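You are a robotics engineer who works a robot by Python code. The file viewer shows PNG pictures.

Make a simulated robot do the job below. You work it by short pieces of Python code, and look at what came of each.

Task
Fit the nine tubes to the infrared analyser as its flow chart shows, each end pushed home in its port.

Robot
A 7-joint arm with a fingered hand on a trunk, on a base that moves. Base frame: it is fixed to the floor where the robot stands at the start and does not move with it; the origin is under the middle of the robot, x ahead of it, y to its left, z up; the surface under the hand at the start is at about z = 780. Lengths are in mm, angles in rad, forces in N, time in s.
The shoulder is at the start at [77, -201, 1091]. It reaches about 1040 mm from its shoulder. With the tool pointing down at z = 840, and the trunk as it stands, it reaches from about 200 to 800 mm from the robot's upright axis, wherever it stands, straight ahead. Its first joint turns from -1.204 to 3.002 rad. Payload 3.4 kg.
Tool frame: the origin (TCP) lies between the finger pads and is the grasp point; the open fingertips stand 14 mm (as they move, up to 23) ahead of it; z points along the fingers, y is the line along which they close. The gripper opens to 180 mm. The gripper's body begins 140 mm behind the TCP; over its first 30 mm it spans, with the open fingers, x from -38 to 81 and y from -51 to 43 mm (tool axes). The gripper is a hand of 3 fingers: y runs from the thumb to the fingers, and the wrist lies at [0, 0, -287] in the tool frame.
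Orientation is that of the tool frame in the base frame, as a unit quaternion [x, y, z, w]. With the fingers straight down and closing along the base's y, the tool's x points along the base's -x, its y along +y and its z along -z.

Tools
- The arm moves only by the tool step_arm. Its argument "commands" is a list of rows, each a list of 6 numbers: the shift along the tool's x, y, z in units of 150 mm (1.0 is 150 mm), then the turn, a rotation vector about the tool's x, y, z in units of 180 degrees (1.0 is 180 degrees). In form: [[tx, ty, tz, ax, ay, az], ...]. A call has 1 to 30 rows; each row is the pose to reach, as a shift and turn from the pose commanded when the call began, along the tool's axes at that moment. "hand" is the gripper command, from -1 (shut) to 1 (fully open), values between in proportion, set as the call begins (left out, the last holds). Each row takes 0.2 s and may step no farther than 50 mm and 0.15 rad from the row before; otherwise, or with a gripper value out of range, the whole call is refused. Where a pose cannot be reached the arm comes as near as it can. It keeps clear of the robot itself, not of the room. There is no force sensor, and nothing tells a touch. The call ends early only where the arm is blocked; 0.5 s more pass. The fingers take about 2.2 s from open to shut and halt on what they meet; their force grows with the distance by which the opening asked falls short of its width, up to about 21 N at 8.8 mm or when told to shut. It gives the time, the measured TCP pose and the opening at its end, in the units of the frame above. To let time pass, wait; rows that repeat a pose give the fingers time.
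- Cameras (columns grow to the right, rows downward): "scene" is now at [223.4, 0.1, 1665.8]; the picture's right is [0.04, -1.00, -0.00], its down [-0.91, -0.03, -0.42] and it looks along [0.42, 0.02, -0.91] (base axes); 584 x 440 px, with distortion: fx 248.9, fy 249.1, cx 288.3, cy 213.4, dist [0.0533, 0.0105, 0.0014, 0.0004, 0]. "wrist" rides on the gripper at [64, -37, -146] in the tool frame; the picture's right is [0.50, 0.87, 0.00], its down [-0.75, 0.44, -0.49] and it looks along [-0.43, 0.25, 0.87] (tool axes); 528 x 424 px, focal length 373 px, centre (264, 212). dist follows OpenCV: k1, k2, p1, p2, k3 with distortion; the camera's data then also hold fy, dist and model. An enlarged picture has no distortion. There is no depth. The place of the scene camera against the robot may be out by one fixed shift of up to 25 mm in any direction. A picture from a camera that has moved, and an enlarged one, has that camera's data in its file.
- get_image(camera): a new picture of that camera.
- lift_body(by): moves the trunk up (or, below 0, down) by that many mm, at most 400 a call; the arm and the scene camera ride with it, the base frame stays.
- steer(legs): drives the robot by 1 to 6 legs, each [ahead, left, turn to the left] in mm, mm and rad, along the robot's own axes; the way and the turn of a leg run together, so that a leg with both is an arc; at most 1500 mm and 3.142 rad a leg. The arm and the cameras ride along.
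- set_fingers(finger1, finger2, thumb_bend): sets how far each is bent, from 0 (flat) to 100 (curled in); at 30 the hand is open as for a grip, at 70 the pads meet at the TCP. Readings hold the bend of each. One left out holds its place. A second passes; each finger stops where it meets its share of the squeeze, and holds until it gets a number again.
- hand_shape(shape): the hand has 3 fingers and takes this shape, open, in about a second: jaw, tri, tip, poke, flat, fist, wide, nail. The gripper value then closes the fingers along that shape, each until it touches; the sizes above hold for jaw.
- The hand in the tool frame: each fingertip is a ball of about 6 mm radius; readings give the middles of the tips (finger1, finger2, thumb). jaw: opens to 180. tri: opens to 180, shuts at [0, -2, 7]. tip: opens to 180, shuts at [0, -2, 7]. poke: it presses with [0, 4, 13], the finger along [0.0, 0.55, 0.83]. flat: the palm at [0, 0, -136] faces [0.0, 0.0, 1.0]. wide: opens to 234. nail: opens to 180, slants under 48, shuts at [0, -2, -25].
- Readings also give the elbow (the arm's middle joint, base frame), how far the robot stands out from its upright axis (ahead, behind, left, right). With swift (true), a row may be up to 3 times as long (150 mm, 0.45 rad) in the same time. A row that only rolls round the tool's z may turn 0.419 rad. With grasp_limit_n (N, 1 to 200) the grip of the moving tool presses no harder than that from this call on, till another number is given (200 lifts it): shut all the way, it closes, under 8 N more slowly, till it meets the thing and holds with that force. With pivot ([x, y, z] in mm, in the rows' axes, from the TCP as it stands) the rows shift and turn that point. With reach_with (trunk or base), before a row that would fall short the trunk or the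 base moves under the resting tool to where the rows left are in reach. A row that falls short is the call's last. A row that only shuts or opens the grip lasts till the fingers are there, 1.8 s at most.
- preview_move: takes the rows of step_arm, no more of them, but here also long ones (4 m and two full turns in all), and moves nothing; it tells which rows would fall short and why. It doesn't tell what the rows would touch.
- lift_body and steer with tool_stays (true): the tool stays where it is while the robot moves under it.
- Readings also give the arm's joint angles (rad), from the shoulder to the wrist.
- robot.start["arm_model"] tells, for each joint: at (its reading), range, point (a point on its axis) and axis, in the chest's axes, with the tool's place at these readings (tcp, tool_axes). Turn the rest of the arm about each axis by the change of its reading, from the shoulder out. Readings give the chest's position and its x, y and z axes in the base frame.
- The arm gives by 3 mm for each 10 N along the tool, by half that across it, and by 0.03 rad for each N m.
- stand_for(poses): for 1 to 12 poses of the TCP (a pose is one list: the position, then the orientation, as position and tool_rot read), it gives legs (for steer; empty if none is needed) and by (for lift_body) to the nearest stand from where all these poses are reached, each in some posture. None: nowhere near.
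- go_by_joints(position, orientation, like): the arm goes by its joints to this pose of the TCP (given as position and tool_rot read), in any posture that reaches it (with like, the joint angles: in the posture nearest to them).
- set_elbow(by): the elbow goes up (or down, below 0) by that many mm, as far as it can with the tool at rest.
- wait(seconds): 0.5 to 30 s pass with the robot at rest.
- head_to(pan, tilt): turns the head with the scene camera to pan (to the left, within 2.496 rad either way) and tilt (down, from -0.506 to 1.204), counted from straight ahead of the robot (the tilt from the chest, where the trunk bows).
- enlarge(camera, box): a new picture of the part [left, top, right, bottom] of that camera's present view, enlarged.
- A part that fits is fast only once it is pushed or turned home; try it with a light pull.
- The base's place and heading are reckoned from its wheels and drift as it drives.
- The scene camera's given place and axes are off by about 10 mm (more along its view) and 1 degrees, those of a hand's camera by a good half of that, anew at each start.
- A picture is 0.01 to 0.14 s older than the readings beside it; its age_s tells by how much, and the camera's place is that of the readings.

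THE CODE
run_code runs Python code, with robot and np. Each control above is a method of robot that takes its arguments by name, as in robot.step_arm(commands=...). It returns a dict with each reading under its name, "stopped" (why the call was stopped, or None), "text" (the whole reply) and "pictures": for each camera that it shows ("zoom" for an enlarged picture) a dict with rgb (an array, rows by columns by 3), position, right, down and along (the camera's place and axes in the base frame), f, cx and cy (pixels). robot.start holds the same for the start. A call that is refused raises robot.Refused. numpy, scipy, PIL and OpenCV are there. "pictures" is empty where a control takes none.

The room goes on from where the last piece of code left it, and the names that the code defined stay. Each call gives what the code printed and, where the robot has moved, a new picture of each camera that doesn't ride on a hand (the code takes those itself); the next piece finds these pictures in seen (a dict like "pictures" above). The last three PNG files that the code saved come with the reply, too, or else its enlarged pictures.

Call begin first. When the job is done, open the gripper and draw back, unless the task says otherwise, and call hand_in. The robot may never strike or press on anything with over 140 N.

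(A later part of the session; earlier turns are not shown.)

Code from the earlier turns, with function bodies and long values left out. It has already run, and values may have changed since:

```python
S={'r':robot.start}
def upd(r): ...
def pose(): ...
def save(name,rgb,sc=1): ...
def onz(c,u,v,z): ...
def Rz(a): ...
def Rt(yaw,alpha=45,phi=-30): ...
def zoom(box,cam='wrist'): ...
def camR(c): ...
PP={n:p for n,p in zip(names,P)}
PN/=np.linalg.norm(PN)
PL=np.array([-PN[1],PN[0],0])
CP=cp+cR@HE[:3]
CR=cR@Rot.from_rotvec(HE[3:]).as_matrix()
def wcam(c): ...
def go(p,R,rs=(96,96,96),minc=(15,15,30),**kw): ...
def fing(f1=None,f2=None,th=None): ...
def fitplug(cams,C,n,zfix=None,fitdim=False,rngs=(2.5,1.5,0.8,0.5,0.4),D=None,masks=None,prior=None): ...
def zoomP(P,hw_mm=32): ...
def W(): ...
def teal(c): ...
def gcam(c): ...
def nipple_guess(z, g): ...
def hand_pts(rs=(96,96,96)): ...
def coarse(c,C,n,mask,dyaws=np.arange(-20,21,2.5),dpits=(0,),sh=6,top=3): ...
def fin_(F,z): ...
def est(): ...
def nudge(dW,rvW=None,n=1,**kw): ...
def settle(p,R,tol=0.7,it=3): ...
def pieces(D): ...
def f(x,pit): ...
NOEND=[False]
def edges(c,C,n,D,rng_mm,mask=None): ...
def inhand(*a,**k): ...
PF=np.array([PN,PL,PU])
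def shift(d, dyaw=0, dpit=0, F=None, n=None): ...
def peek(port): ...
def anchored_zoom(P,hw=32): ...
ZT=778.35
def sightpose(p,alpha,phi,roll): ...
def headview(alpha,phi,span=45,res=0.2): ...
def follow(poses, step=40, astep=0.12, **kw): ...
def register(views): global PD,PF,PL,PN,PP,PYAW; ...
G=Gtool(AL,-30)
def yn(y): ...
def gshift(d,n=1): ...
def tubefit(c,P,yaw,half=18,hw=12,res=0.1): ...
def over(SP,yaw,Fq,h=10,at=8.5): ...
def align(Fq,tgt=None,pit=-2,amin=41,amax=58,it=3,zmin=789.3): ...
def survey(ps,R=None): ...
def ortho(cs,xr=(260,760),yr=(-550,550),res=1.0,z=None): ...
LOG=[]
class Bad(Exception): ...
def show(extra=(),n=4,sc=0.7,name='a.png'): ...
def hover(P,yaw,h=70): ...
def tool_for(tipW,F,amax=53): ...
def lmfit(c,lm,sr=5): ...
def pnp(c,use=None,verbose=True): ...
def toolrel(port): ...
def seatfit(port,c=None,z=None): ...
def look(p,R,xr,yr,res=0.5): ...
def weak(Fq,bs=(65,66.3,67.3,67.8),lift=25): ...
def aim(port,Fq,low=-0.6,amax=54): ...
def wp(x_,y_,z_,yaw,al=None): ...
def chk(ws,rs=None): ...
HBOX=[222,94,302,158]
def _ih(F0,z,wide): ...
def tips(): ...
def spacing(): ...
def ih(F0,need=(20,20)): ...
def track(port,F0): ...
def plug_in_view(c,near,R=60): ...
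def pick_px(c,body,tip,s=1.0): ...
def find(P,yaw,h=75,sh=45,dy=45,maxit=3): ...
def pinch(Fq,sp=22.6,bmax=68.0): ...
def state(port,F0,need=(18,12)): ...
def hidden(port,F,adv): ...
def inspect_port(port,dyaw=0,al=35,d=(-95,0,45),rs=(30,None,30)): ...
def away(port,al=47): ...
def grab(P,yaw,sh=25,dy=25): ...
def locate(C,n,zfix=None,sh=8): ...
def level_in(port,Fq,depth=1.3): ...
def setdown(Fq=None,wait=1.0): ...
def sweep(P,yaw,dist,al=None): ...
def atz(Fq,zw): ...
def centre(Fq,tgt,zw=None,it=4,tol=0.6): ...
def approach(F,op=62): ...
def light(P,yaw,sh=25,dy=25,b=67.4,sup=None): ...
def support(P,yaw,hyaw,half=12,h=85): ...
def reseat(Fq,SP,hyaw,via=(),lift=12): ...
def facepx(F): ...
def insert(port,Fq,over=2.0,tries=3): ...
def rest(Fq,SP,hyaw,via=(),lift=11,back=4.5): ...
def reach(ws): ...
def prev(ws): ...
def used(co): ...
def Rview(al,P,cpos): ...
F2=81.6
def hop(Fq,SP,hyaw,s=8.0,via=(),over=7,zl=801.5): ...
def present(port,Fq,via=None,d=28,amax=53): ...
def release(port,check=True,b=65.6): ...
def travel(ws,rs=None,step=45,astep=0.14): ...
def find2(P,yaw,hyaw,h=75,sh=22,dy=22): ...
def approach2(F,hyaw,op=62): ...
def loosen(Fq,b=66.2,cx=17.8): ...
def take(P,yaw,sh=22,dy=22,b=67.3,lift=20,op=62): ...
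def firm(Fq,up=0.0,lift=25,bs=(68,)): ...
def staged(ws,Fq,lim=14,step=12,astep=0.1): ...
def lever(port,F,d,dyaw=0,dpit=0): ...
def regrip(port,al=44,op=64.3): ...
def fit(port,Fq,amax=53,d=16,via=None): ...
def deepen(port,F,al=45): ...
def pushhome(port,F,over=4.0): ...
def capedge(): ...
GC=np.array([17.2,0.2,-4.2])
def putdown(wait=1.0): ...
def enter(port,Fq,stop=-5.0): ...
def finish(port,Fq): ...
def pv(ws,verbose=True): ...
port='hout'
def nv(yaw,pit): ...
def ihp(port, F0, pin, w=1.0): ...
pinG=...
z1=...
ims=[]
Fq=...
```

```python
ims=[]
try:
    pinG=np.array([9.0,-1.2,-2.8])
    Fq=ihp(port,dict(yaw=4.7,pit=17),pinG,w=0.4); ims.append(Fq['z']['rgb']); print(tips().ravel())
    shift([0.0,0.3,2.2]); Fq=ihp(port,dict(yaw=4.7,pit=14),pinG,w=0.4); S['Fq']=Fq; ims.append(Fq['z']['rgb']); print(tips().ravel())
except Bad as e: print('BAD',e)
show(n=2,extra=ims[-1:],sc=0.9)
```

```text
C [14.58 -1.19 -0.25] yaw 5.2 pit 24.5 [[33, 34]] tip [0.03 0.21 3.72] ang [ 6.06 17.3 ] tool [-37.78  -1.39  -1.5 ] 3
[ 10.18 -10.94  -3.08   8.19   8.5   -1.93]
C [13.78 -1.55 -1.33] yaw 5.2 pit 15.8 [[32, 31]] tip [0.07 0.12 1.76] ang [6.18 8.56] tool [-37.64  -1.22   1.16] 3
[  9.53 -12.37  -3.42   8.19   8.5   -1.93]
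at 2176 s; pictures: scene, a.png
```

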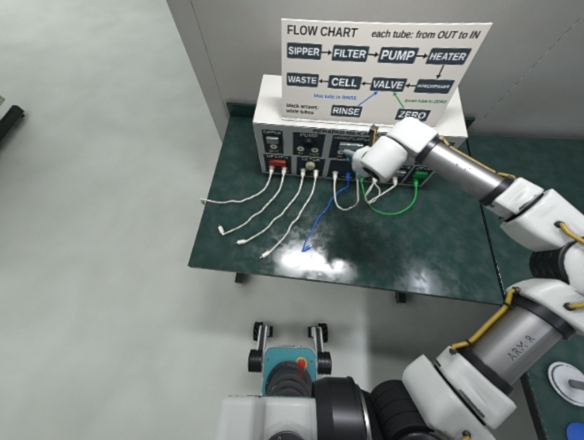

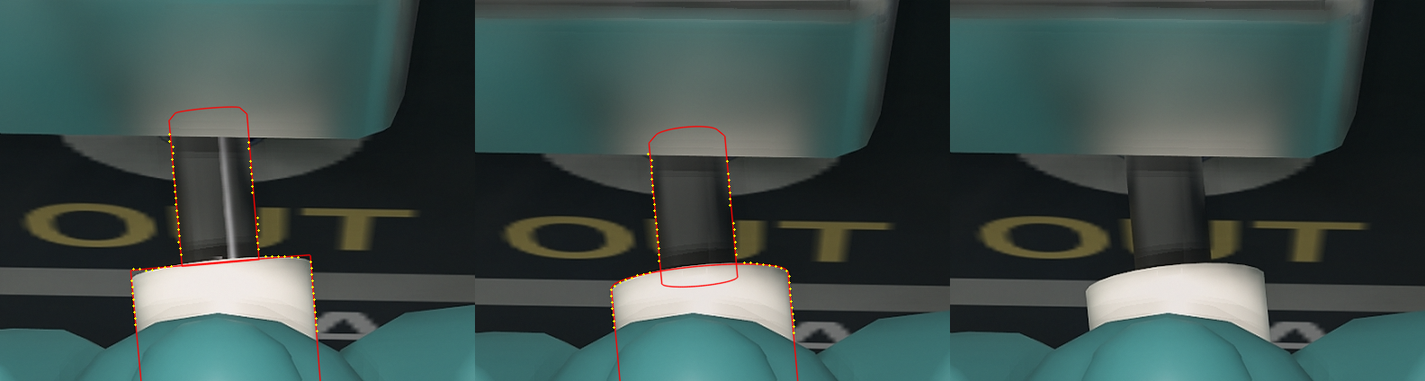

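```python
def prow(ds):
    p,R=pose(); return upd(robot.step_arm(commands=[[float(x) for x in np.r_[R.T@(PF.T@np.array(d,float))/150,0,0,0]] for d in ds]))
ims=[]
try:
    prow([[-4,0,0],[-4.5,0,-2.2],[-2,0,-2.5],[0.3,0,-2.5]])
    Fq=ihp(port,dict(yaw=4,pit=17),np.array([9.5,-1.0,-2.5]),w=0.4); S['Fq']=Fq; ims.append(Fq['z']['rgb']); print(tips().ravel())
except Bad as e: print('BAD',e)
show(n=1,extra=ims[-1:],sc=1.2)
```

```text
C [16.8   0.21  1.45] yaw 4.0 pit 28.3 [[23, 7]] tip [2.92 1.3  6.68] ang [ 4.9  21.22] tool [-36.77  -1.21  -1.57] 3
[ 10.55 -10.71  -2.6    8.19   8.5   -1.93]
at 2178 s; pictures: scene, a.png
```

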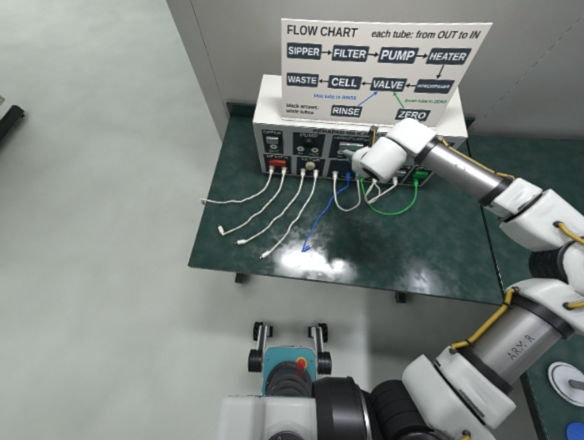

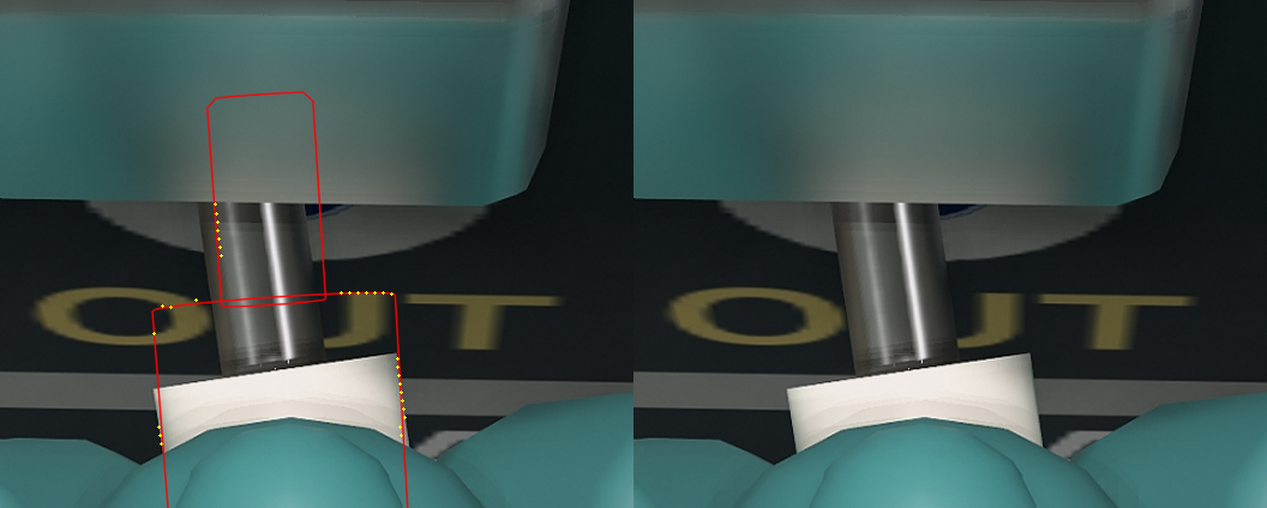

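```python
ims=[]
try:
    shift([-9,0,-3]); upd(robot.wait(seconds=1.0))
    Fq=state(port,dict(C=np.array([13,-0.6,-1.0]),n=nv(6,28))); S['Fq']=Fq; ims.append(Fq['z']['rgb']); print(tips().ravel())
except Bad as e: print('BAD',e)
show(n=1,extra=ims[-1:],sc=1.4); print(HBOX)
```

```text
ih C [13.22 -0.75  2.38] yaw 7.8 pit 27.1 [[37, 51]] tips mid [ 9.37 -1.1  -2.27] sp 19.4
   tip rel [-7.77  2.    5.57] ang [ 8.5  20.02] marks 4 [0.78 0.43 0.57]
[ 10.55 -10.71  -2.6    8.19   8.5   -1.93]
[222, 94, 302, 158]
at 2179 s; pictures: scene, a.png
```

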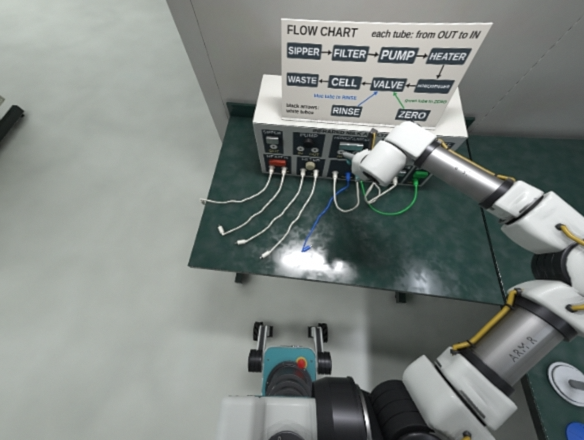

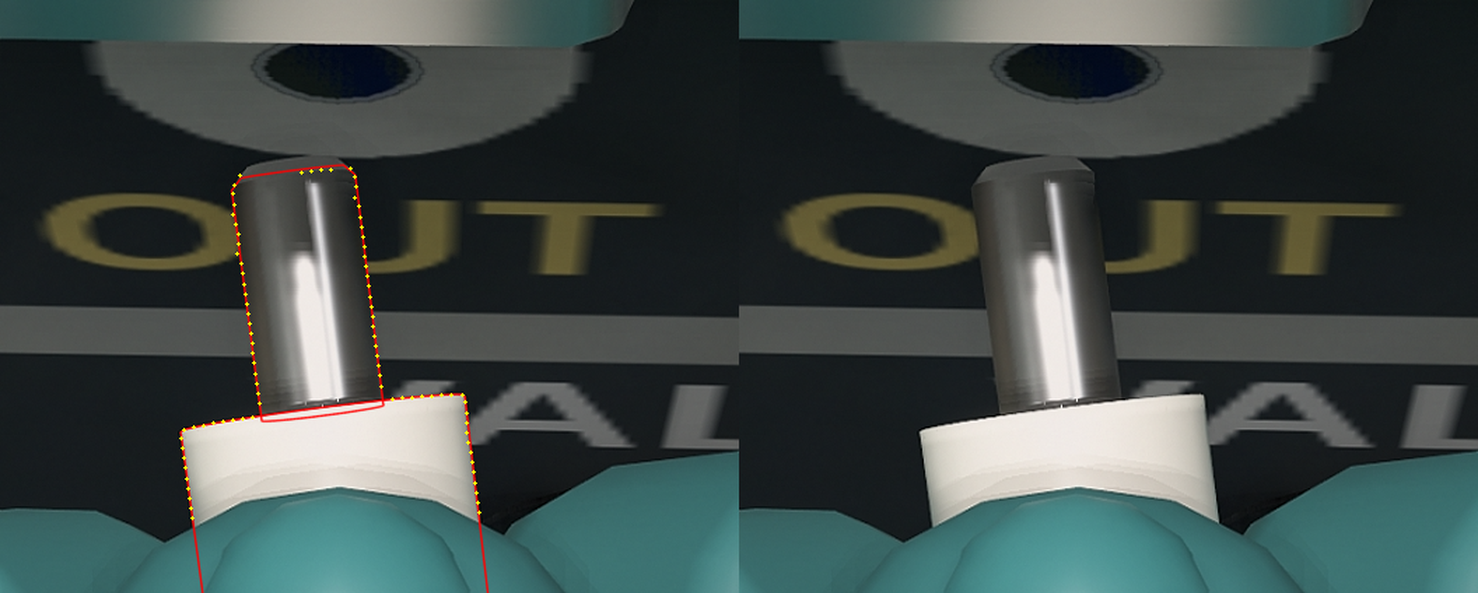

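```python
ims=[]
try:
    shift(np.array([-5.5,0,0.3])-Fq['rel'],-7,0,Fq); upd(robot.wait(seconds=1.0))
    Fq=state(port,Fq); S['Fq']=Fq; ims.append(Fq['z']['rgb']); print(tips().ravel(),PF@(Fq['p']-PP[port]))
    e=np.array([-3.5,0,0.3])-Fq['rel']; shift(e*0.8); upd(robot.wait(seconds=0.6))
    Fq=state(port,Fq); S['Fq']=Fq; ims.append(Fq['z']['rgb']); print(tips().ravel(),PF@(Fq['p']-PP[port]))
except Bad as e: print('BAD',e)
show(n=2,extra=ims[-1:],sc=1.0)
```

```text
ih C [13.2  -0.71  2.51] yaw 8.3 pit 26.8 [[37, 46]] tips mid [ 9.37 -1.1  -2.27] sp 19.4
   tip rel [-6.12  0.7  -0.33] ang [ 2.35 19.72] marks 3 [ 0.29  0.04 -0.07]
[ 10.55 -10.71  -2.6    8.19   8.5   -1.93] [-42.55   1.71  -9.46]
ih C [12.05 -0.51  4.32] yaw 9.9 pit 27.2 [[34, 46]] tips mid [ 9.37 -1.1  -2.27] sp 19.4
   tip rel [-4.97  0.79  2.54] ang [ 3.87 20.2 ] marks 5 [0.65 1.   0.3 ]
[ 10.55 -10.71  -2.6    8.19   8.5   -1.93] [-40.4    0.93  -8.74]
at 2184 s; pictures: scene, a.png
```

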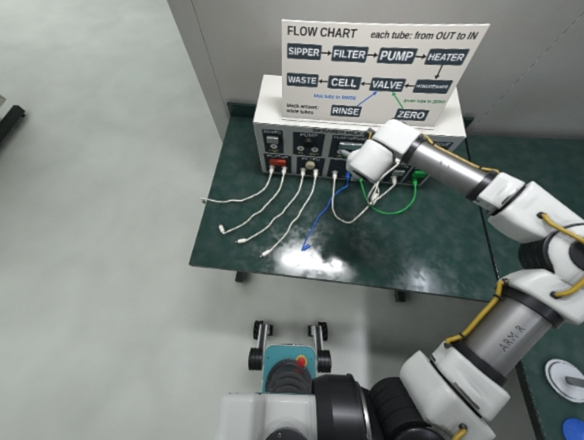

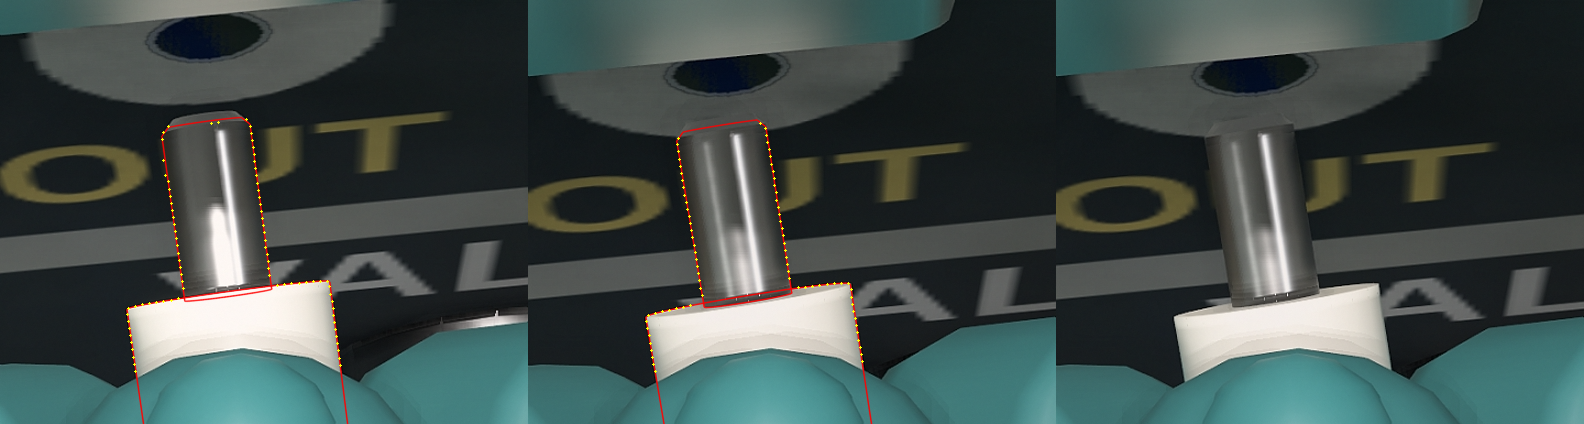

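```python
ims=[]
try:
    prow([[1.5,-0.8,-1.7],[3.2,-0.8,-1.7]]); z=zoom(HBOX); ims.append(z['rgb']); c,ob,dx=pnp(W(),verbose=False); print(PF@(c['position']-camR(c)@CR.T@CP-PP[port]),tips().ravel())
    for d in([1.5,0,0],[1.3,0,0.3]):
        shift(d); z=zoom(HBOX); ims.append(z['rgb']); c,ob,dx=pnp(W(),verbose=False); print(PF@(c['position']-camR(c)@CR.T@CP-PP[port]),tips().ravel())
except Bad as e: print('BAD',e)
show(n=0,extra=ims,sc=1.0)
```

```text
[-36.96  -0.08 -10.63] [  9.02 -10.06  -1.43   9.32   9.65  -0.47]
[-35.88   0.05 -10.24] [  9.02 -10.06  -1.43   9.32   9.65  -0.47]
[-33.71   0.04 -10.56] [  9.02 -10.06  -1.43   9.32   9.65  -0.47]
at 2186 s; pictures: scene, a.png
```

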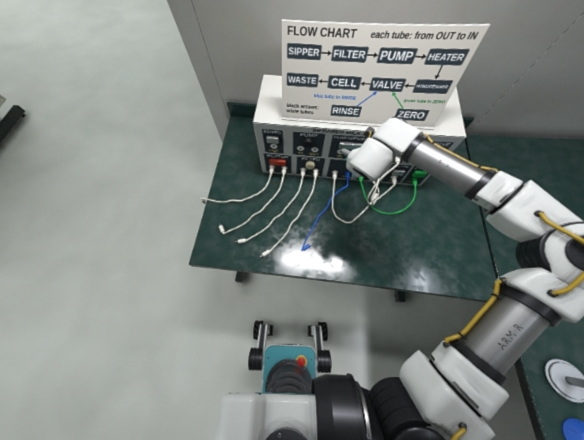

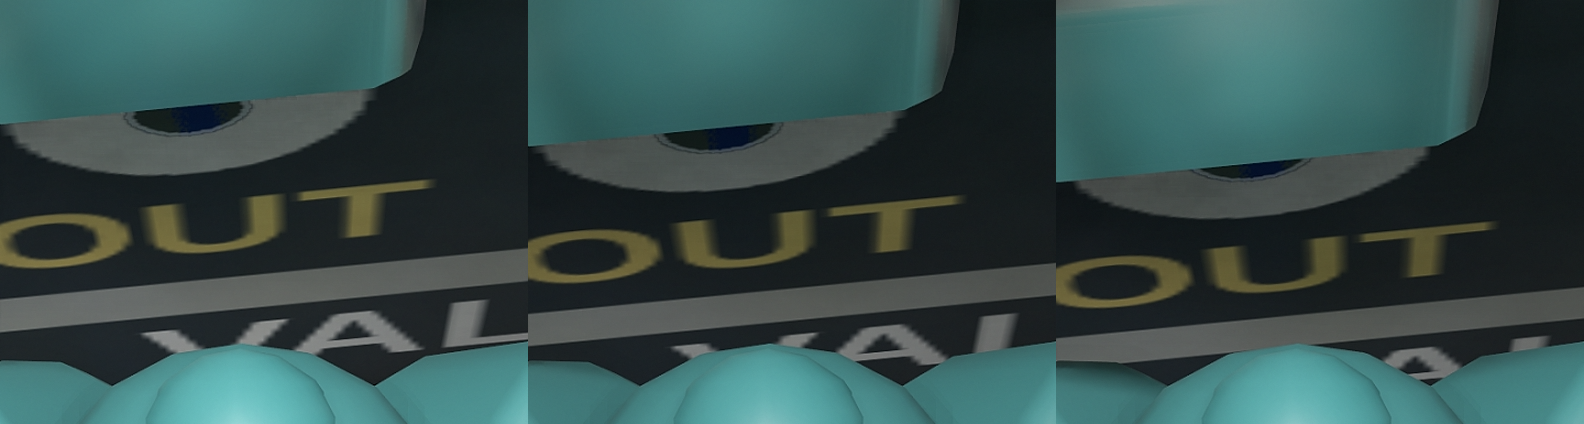

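```python
shift([-40,0,10],n=3); away('hout'); 
if S['r']['chest position'][2]<1105: upd(robot.lift_body(by=1125-S['r']['chest position'][2]))
vs=survey([(520,-130,930),(520,30,930)])
save('a.png',ortho(vs,xr=(330,720),yr=(-300,300),res=0.5)); save('b.png',np.hstack([v['rgb'] for v in vs]),1.2)
```

```text
at 2197 s; pictures: scene, a.png, b.png
```

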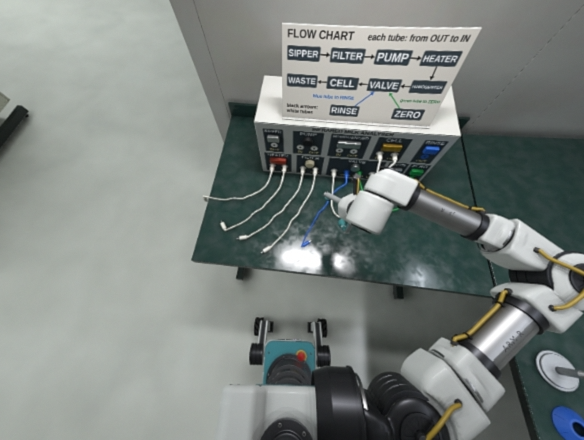

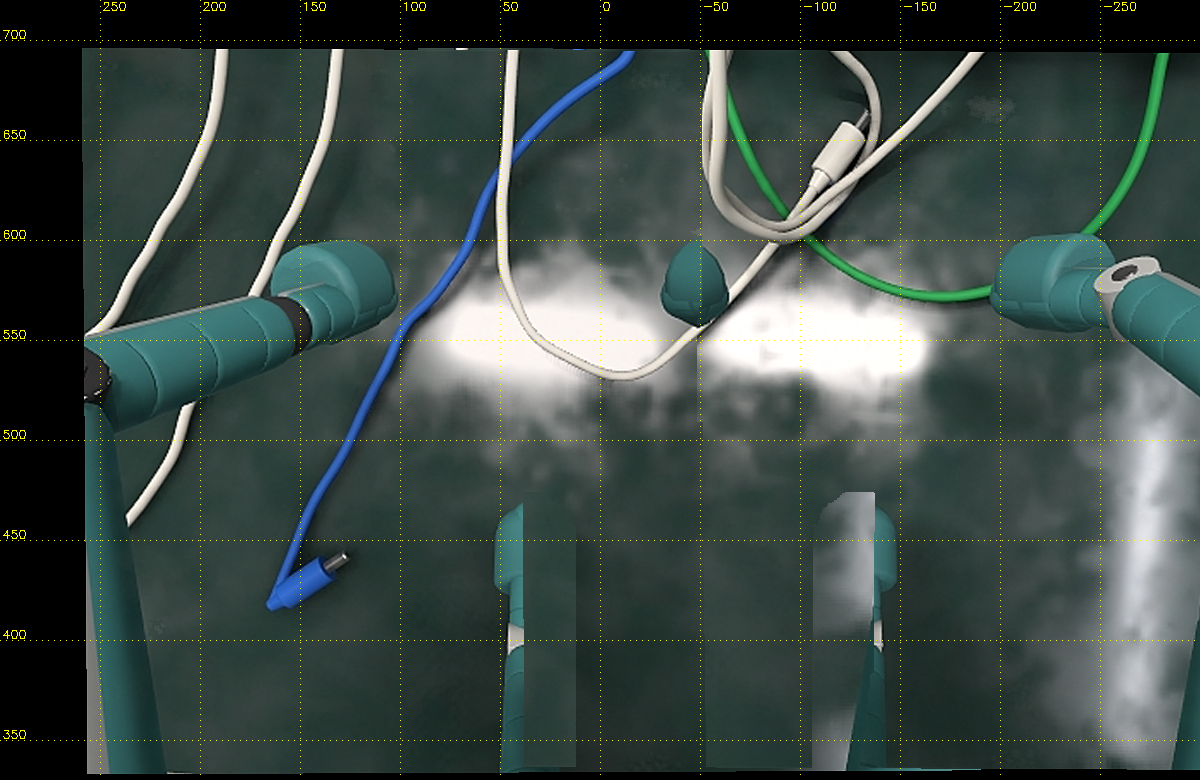

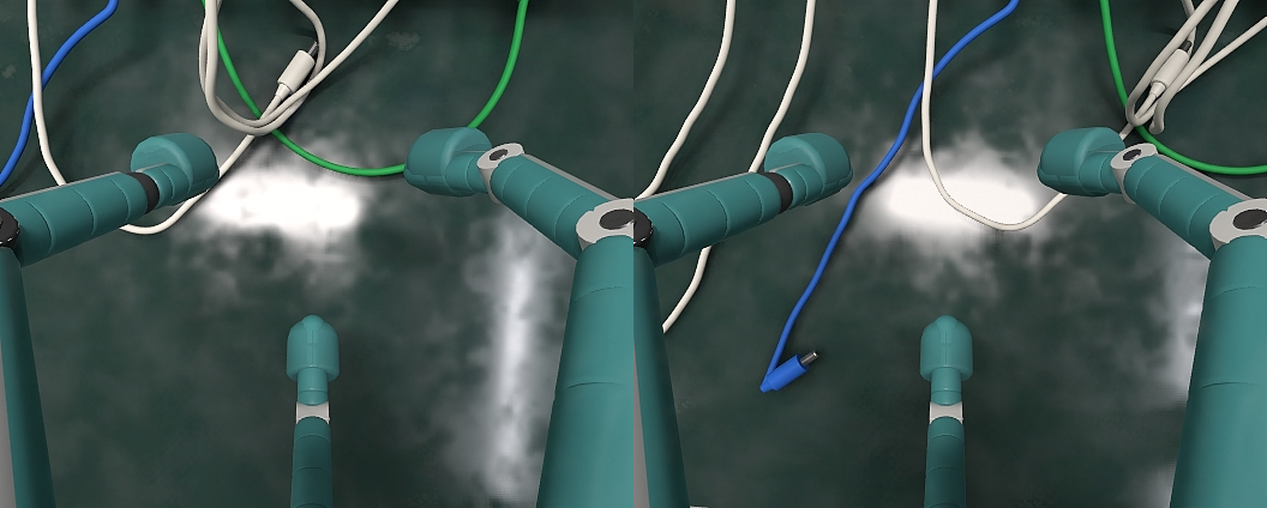

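```python
go((490,-10,880),Rt(0,47),(48,50,48))
sweep((560,-8),0,85)
vs=survey([(480,-130,930),(480,30,930)])
save('a.png',ortho(vs,xr=(330,700),yr=(-300,300),res=0.5))
```

```text
at 2221 s; pictures: scene, a.png
```

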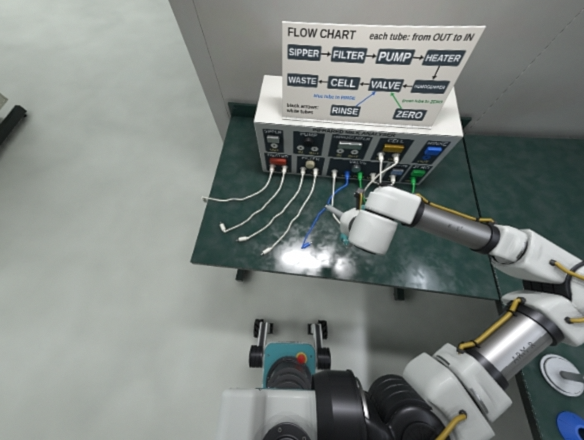

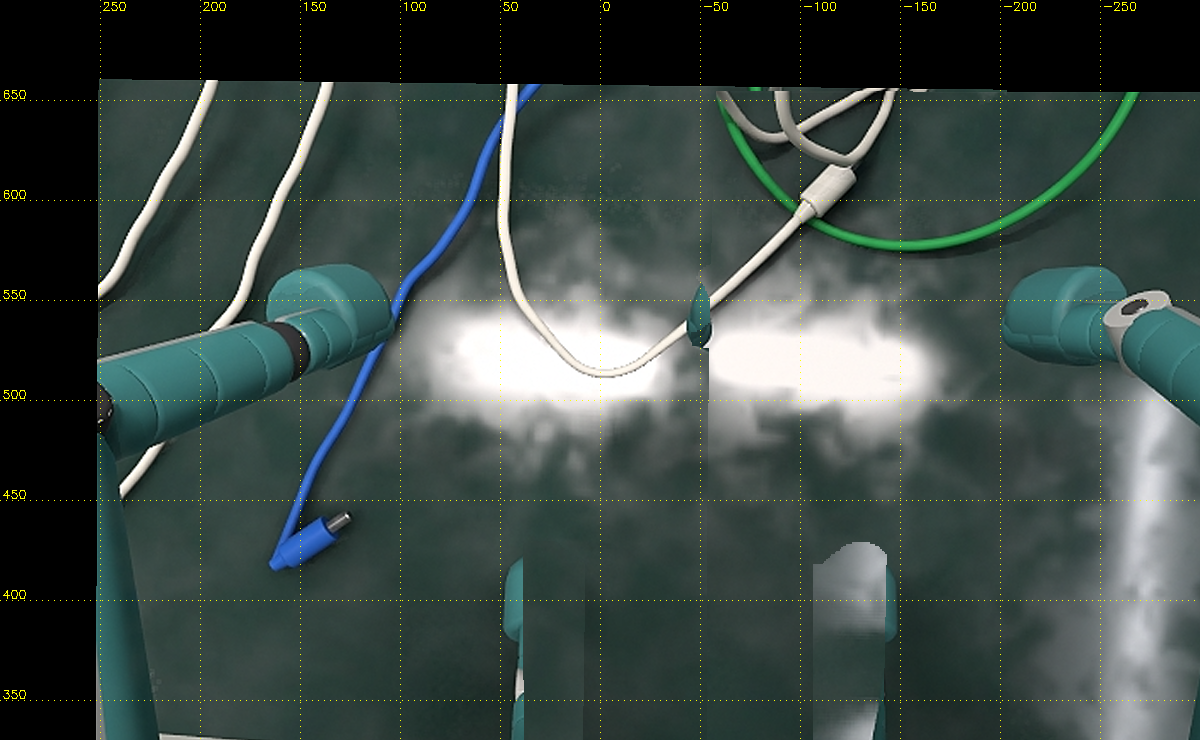

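```python
go((520,-60,880),Rt(-40,47),(48,50,48)); c=W(); z1=wcam(zoomP(np.array([603,-113,790.]),45))
go((520,-190,880),Rt(25,42),(48,50,48)); c2=W(); z2=wcam(zoomP(np.array([603,-113,790.]),45))
save('a.png',np.hstack([c['rgb'],z1['rgb']]),1.3); save('b.png',np.hstack([c2['rgb'],z2['rgb']]),1.3)
```

```text
at 2226 s; pictures: scene, a.png, b.png
```

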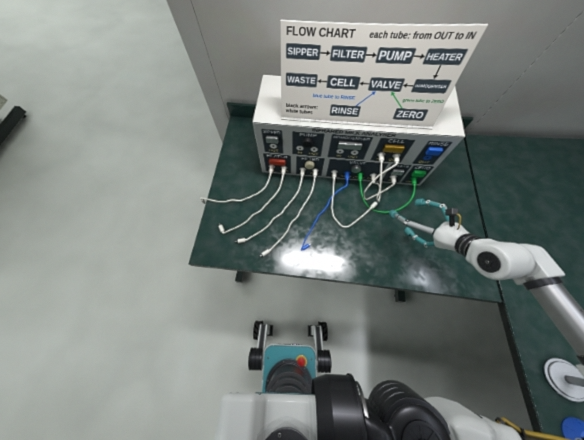

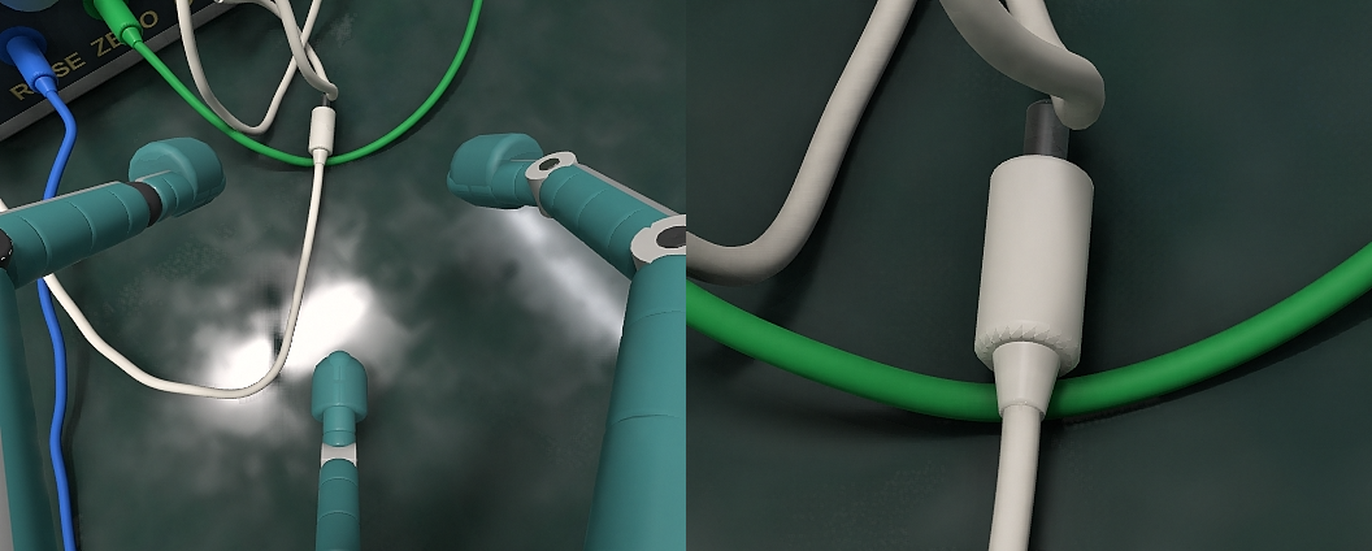

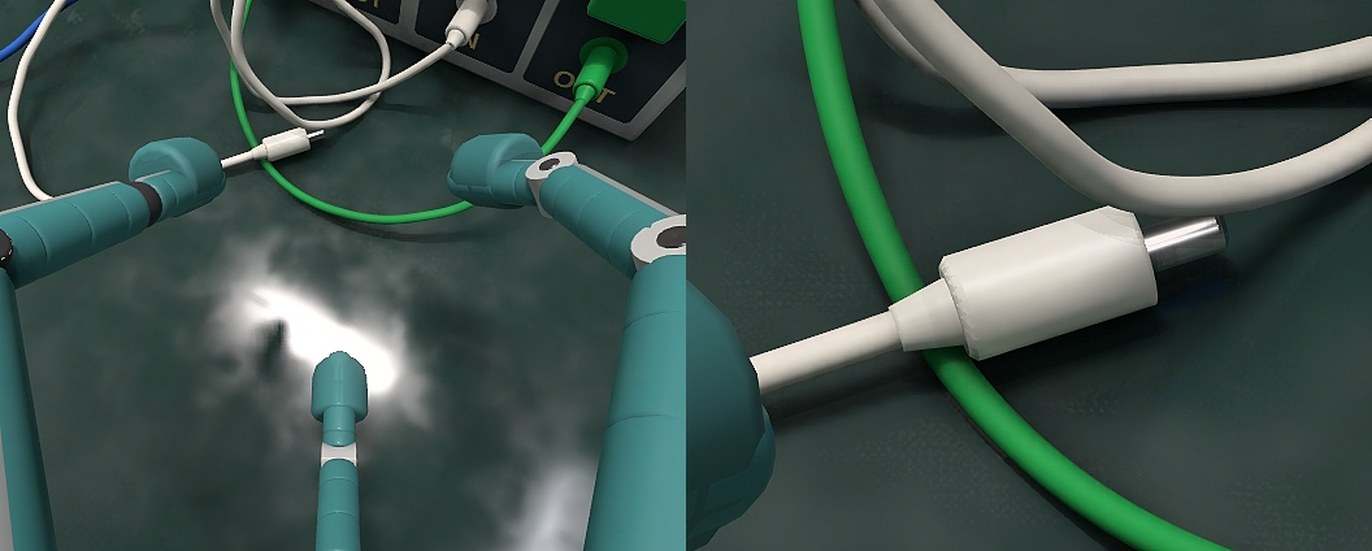

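```python
C0_=onz(z1,(1035-686)/1.3,258/1.3,787.); print(C0_)
F=fitplug([z1,z2],C0_,nv(-43,-6),masks=[teal(z1),teal(z2)]); print(F['C'],F['inl'],np.degrees([np.arctan2(F['n'][1],F['n'][0]),np.arcsin(F['n'][2])]))
Fa=fin_(dict(F,E=F['E'][:1]),z1); Fb=fin_(dict(F,E=F['E'][1:]),z2); LOG.clear(); show(n=0,extra=[Fa['im'],Fb['im']],sc=1)
print(onz(z1,(1022-686)/1.3,398/1.3,ZT+2.5),onz(z2,(928-686)/1.3,330/1.3,ZT+2.5))
```

```text
[ 605.9  -115.99  787.  ]
[ 604.24 -114.59  787.21] [[123, 27], [119, 30]] [-43.79  -1.34]
[ 593.93 -103.52  780.85] [ 594.31 -100.75  780.85]
at 2226 s; pictures: a.png
```

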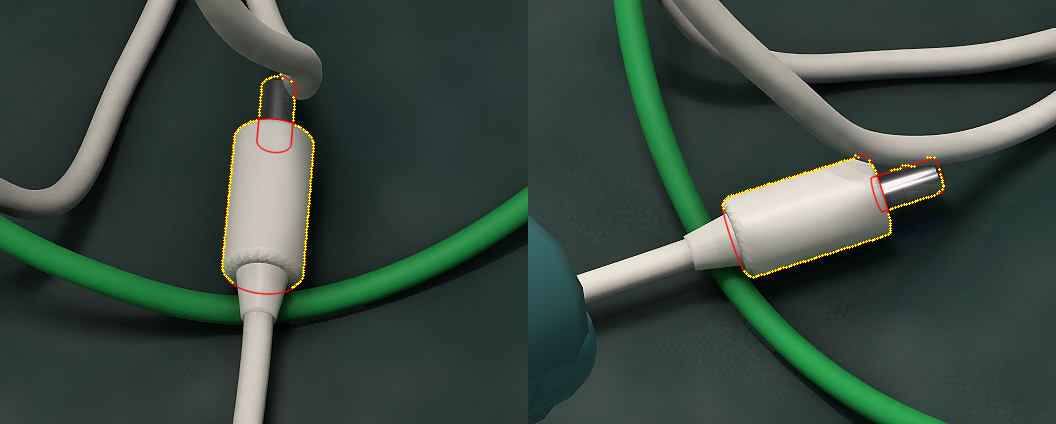

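```python
F['yaw']=-43.8; F['pit']=-1.3; F['C']=np.array([604.2,-114.6,786.9])
try:
    p,R=hover(F['C'],-44,75); go(p-25*yn(-44),R,(52,63,52),minc=(8,5,20)); fing(60,F2,60)
    RG=Rz(F['yaw']); R=RG@G.T; p=F['C']-RG@GC
    follow([(p+[0,0,22]-14*yn(-44),R)],step=20); fing(63,None,63); follow([(p+[0,0,4],R)],step=8); settle(p+[0,0,1.5],R,tol=1.2,it=2)
    Fq=ih(dict(C=GC-[0,0,1.5],n=RG.T@F['n']),need=(15,8)); print(est()[0]); S['Fq']=Fq
except Bad as e: print('BAD',e)
show(n=1,extra=[W()['rgb']],sc=1.2)
```

```text
ih C [16.98  0.67 -6.43] yaw -0.1 pit -1.9 [[38, 3]] tips mid [12.85  0.16  1.93] sp 38.5
BAD poor fit
at 2235 s; pictures: scene, a.png
```

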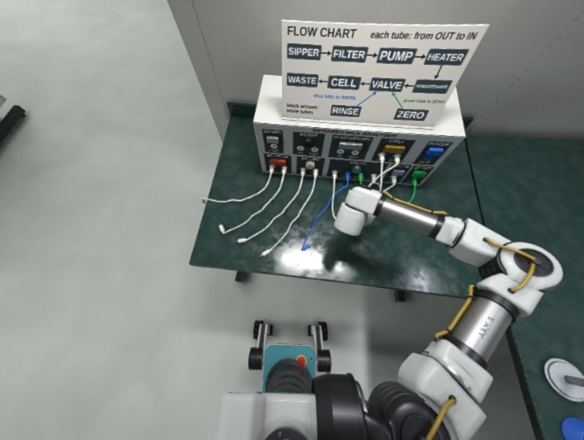

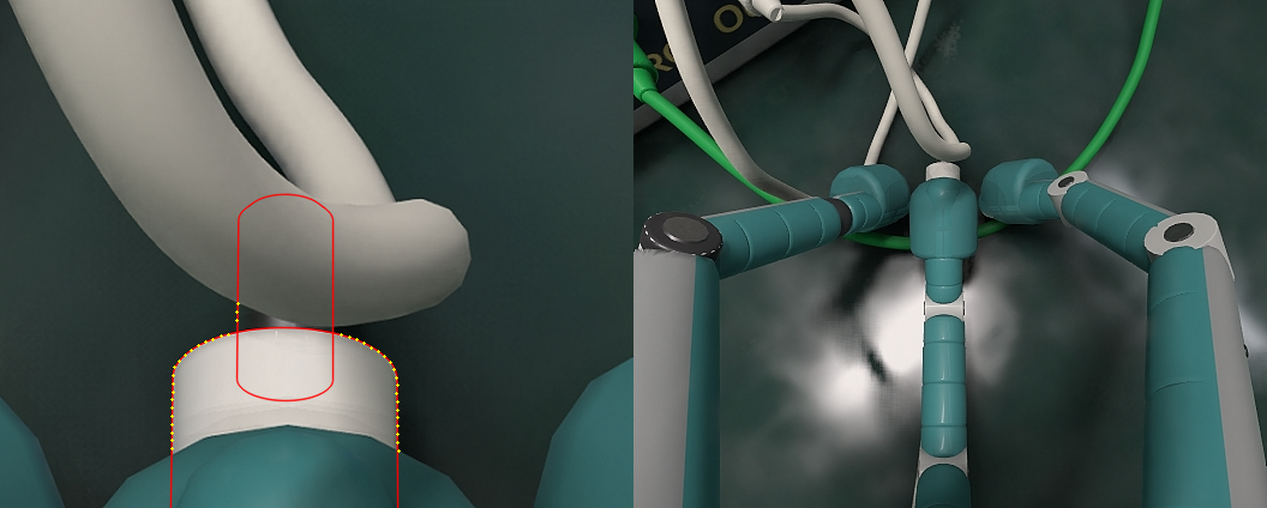

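```python
try:
    pe=est()[0]; print(pe); gshift([-0.3,0.5,789.6-pe[2]]); print(est()[0])
    Fq=ih(dict(C=np.array([17.2,0.2,-3.4]),n=nv(0,-1)),need=(20,0))
    fing(66,None,66); Fq=ih(Fq,need=(20,0)); fing(67,None,67); Fq=ih(Fq,need=(20,0)); print(est()[0],tips().ravel()); S['Fq']=Fq
except Bad as e: print('BAD',e)
show(n=3,sc=1.0)
```

```text
[ 591.58 -104.11  793.14]
[ 590.67 -103.32  789.69]
ih C [17.46 -0.11 -2.87] yaw 0.0 pit -2.2 [[45, 8]] tips mid [12.85  0.16  1.93] sp 38.5
ih C [17.57 -0.27 -2.8 ] yaw -0.6 pit -2.0 [[46, 10]] tips mid [10.47 -0.57  0.05] sp 27.4
ih C [16.18 -0.1  -2.62] yaw -0.1 pit -3.5 [[40, 13]] tips mid [ 9.34 -0.63 -1.07] sp 22.8
[ 590.33 -103.56  789.84] [ 10.36 -11.92  -2.24   8.32  10.65   0.1 ]
at 2238 s; pictures: scene, a.png
```

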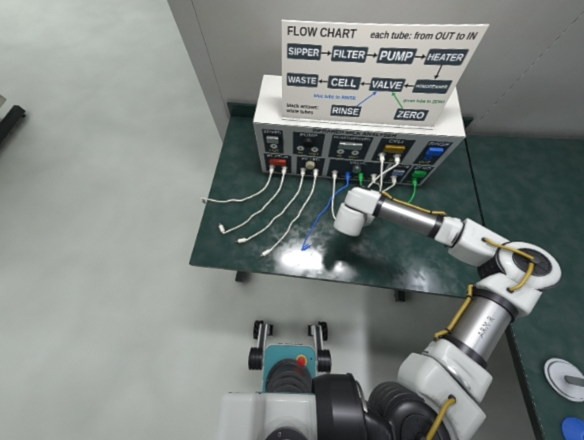

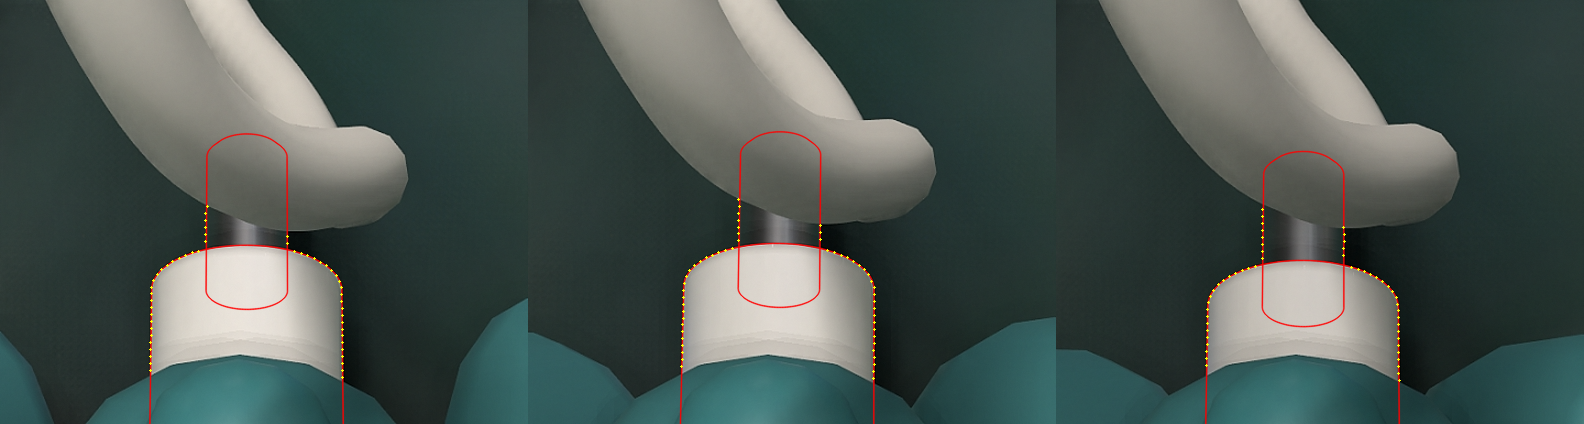

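```python
try:
    fing(68,None,68); Fq=ih(Fq,need=(20,0)); print(tips().ravel(),S['r']['bend'])
    fing(69,None,69); Fq=ih(Fq,need=(20,0)); print(tips().ravel(),S['r']['bend']); S['Fq']=Fq
    nudge([0,0,9],n=2); Fq=ih(Fq,need=(20,0)); print(tips().ravel(),S['r']['bend']); S['Fq']=Fq
except Bad as e: print('BAD',e)
show(n=3,sc=1.0)
```

```text
ih C [17.58 -0.48 -4.58] yaw -4.9 pit -1.9 [[44, 10]] tips mid [ 9.98  0.59 -2.24] sp 21.1
[ 9.01 -9.9  -2.13 10.96 11.09 -2.36] [67.0, 81.0, 69.0]
ih C [16.1  -2.47 -4.71] yaw 9.1 pit -2.1 [[37, 21]] tips mid [ 9.61 -3.26 -2.32] sp 21.6
[ 10.84 -13.99  -2.47   8.39   7.47  -2.16] [66.0, 81.0, 69.0]
ih C [ 18.76  -3.42 -12.56] yaw 15.0 pit 32.6 [[27, 7]] tips mid [ 8.29 -4.27 -2.6 ] sp 20.8
[ 10.05 -14.52  -2.93   6.52   5.99  -2.26] [66.0, 81.0, 69.0]
at 2241 s; pictures: scene, a.png
```

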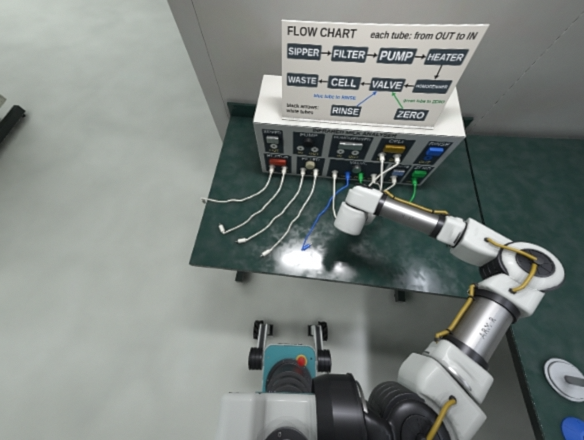

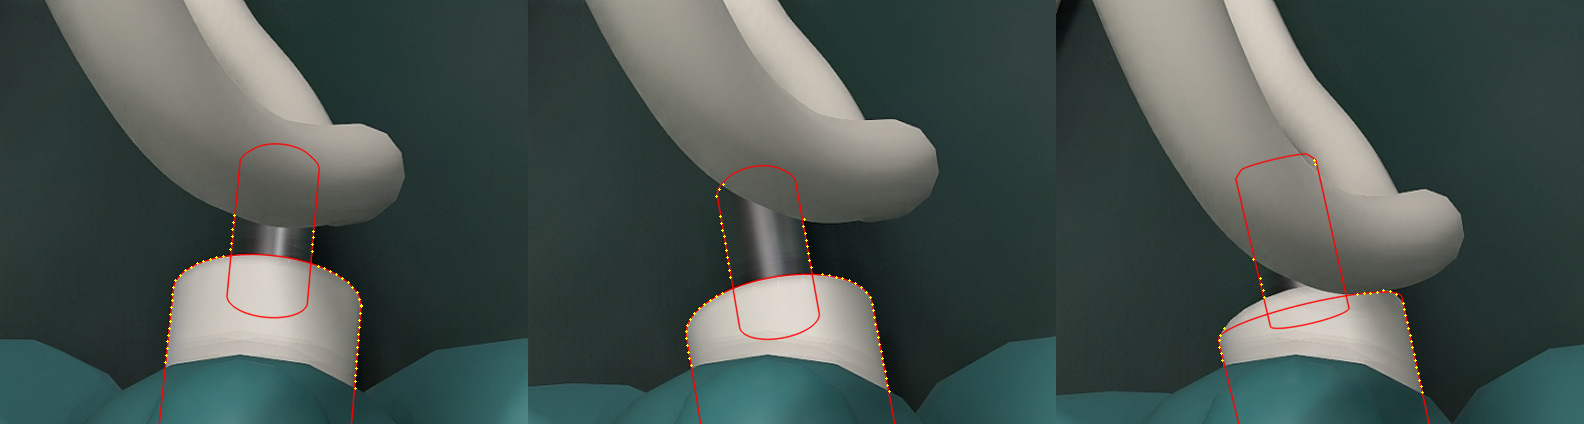

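```python
try:
    nudge([0,0,-8.5],n=2); fing(66,None,66); fing(65,None,65); upd(robot.wait(seconds=0.5)); print(est()[0])
    Fq=ih(dict(C=np.array([15.5,-1,-3.5]),n=nv(3,-2)),need=(20,0)); S['Fq']=Fq
except Bad as e: print('BAD',e)
show(n=1,extra=[W()['rgb']],sc=1.2)
```

```text
[ 591.06 -102.65  791.16]
ih C [19.12 -0.79 -4.28] yaw 0.7 pit -2.0 [[48, 4]] tips mid [11.56  0.44  1.01] sp 30.7
at 2244 s; pictures: scene, a.png
```

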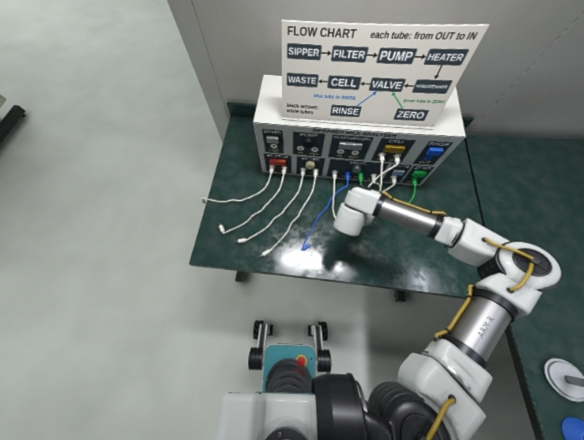

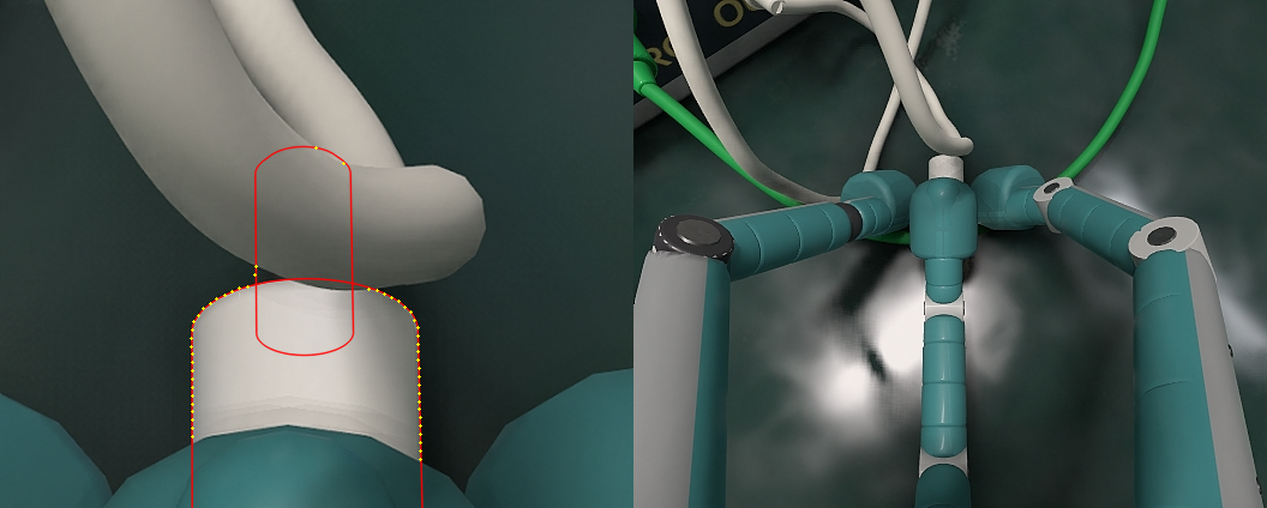

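```python
try:
    gshift([1.6,-0.9,789.6-est()[0][2]]); fing(66,None,66); fing(67,None,67); Fq=ih(dict(C=np.array([16.8,0,-2.8]),n=nv(0,-2)),need=(20,0))
    nudge([0,0,12],n=2)
    Fq=staged([wp(560,-75,803,-46),wp(545,-105,815,-56)],Fq,lim=14)
    c=W(); z=wcam(zoomP(np.array([579,-145,785.]),45)); LOG.append(z['rgb']); S['Fq']=Fq
    save('b.png',ortho([c],xr=(520,660),yr=(-240,-60),res=0.25,z=787))
except Bad as e: print('BAD',e)
show(n=3,sc=0.9)
```

```text
ih C [ 20.53  -0.57 -12.77] yaw -3.2 pit 53.5 [[41, 4]] tips mid [ 9.89 -0.18 -0.76] sp 22.3
ih C [ 20.26  -0.76 -12.11] yaw -2.8 pit 50.3 [[40, 23]] tips mid [ 9.89 -0.18 -0.76] sp 22.3
BAD creep
at 2249 s; pictures: scene, a.png
```

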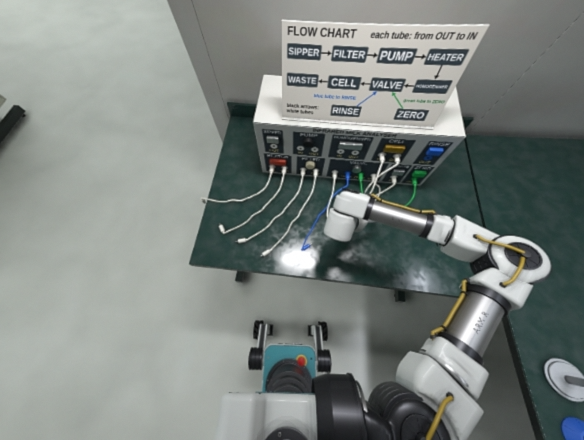

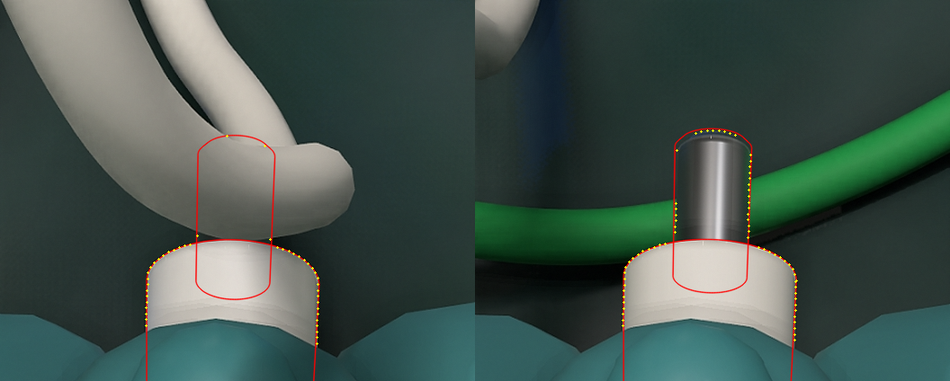

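```python
try:
    Fq=ih(dict(C=np.array([17.5,-0.7,-3.5]),n=nv(-3,0)),need=(20,8))
    Fq=staged([wp(540,-100,817,-56)],Fq,lim=14)
    c=W(); z=wcam(zoomP(np.array([579,-145,785.]),45)); LOG.append(z['rgb']); S['Fq']=Fq
    o=ortho([c],xr=(520,660),yr=(-240,-60),res=0.25,z=787); save('b.png',o)
except Bad as e: print('BAD',e)
show(n=3,sc=0.9)
```

```text
ih C [16.09 -0.8  -3.45] yaw -1.7 pit 0.0 [[37, 38]] tips mid [ 9.89 -0.18 -0.76] sp 22.3
ih C [16.12 -0.85 -3.43] yaw -2.1 pit 1.3 [[39, 25]] tips mid [ 9.89 -0.18 -0.76] sp 22.3
at 2250 s; pictures: scene, b.png, a.png
```

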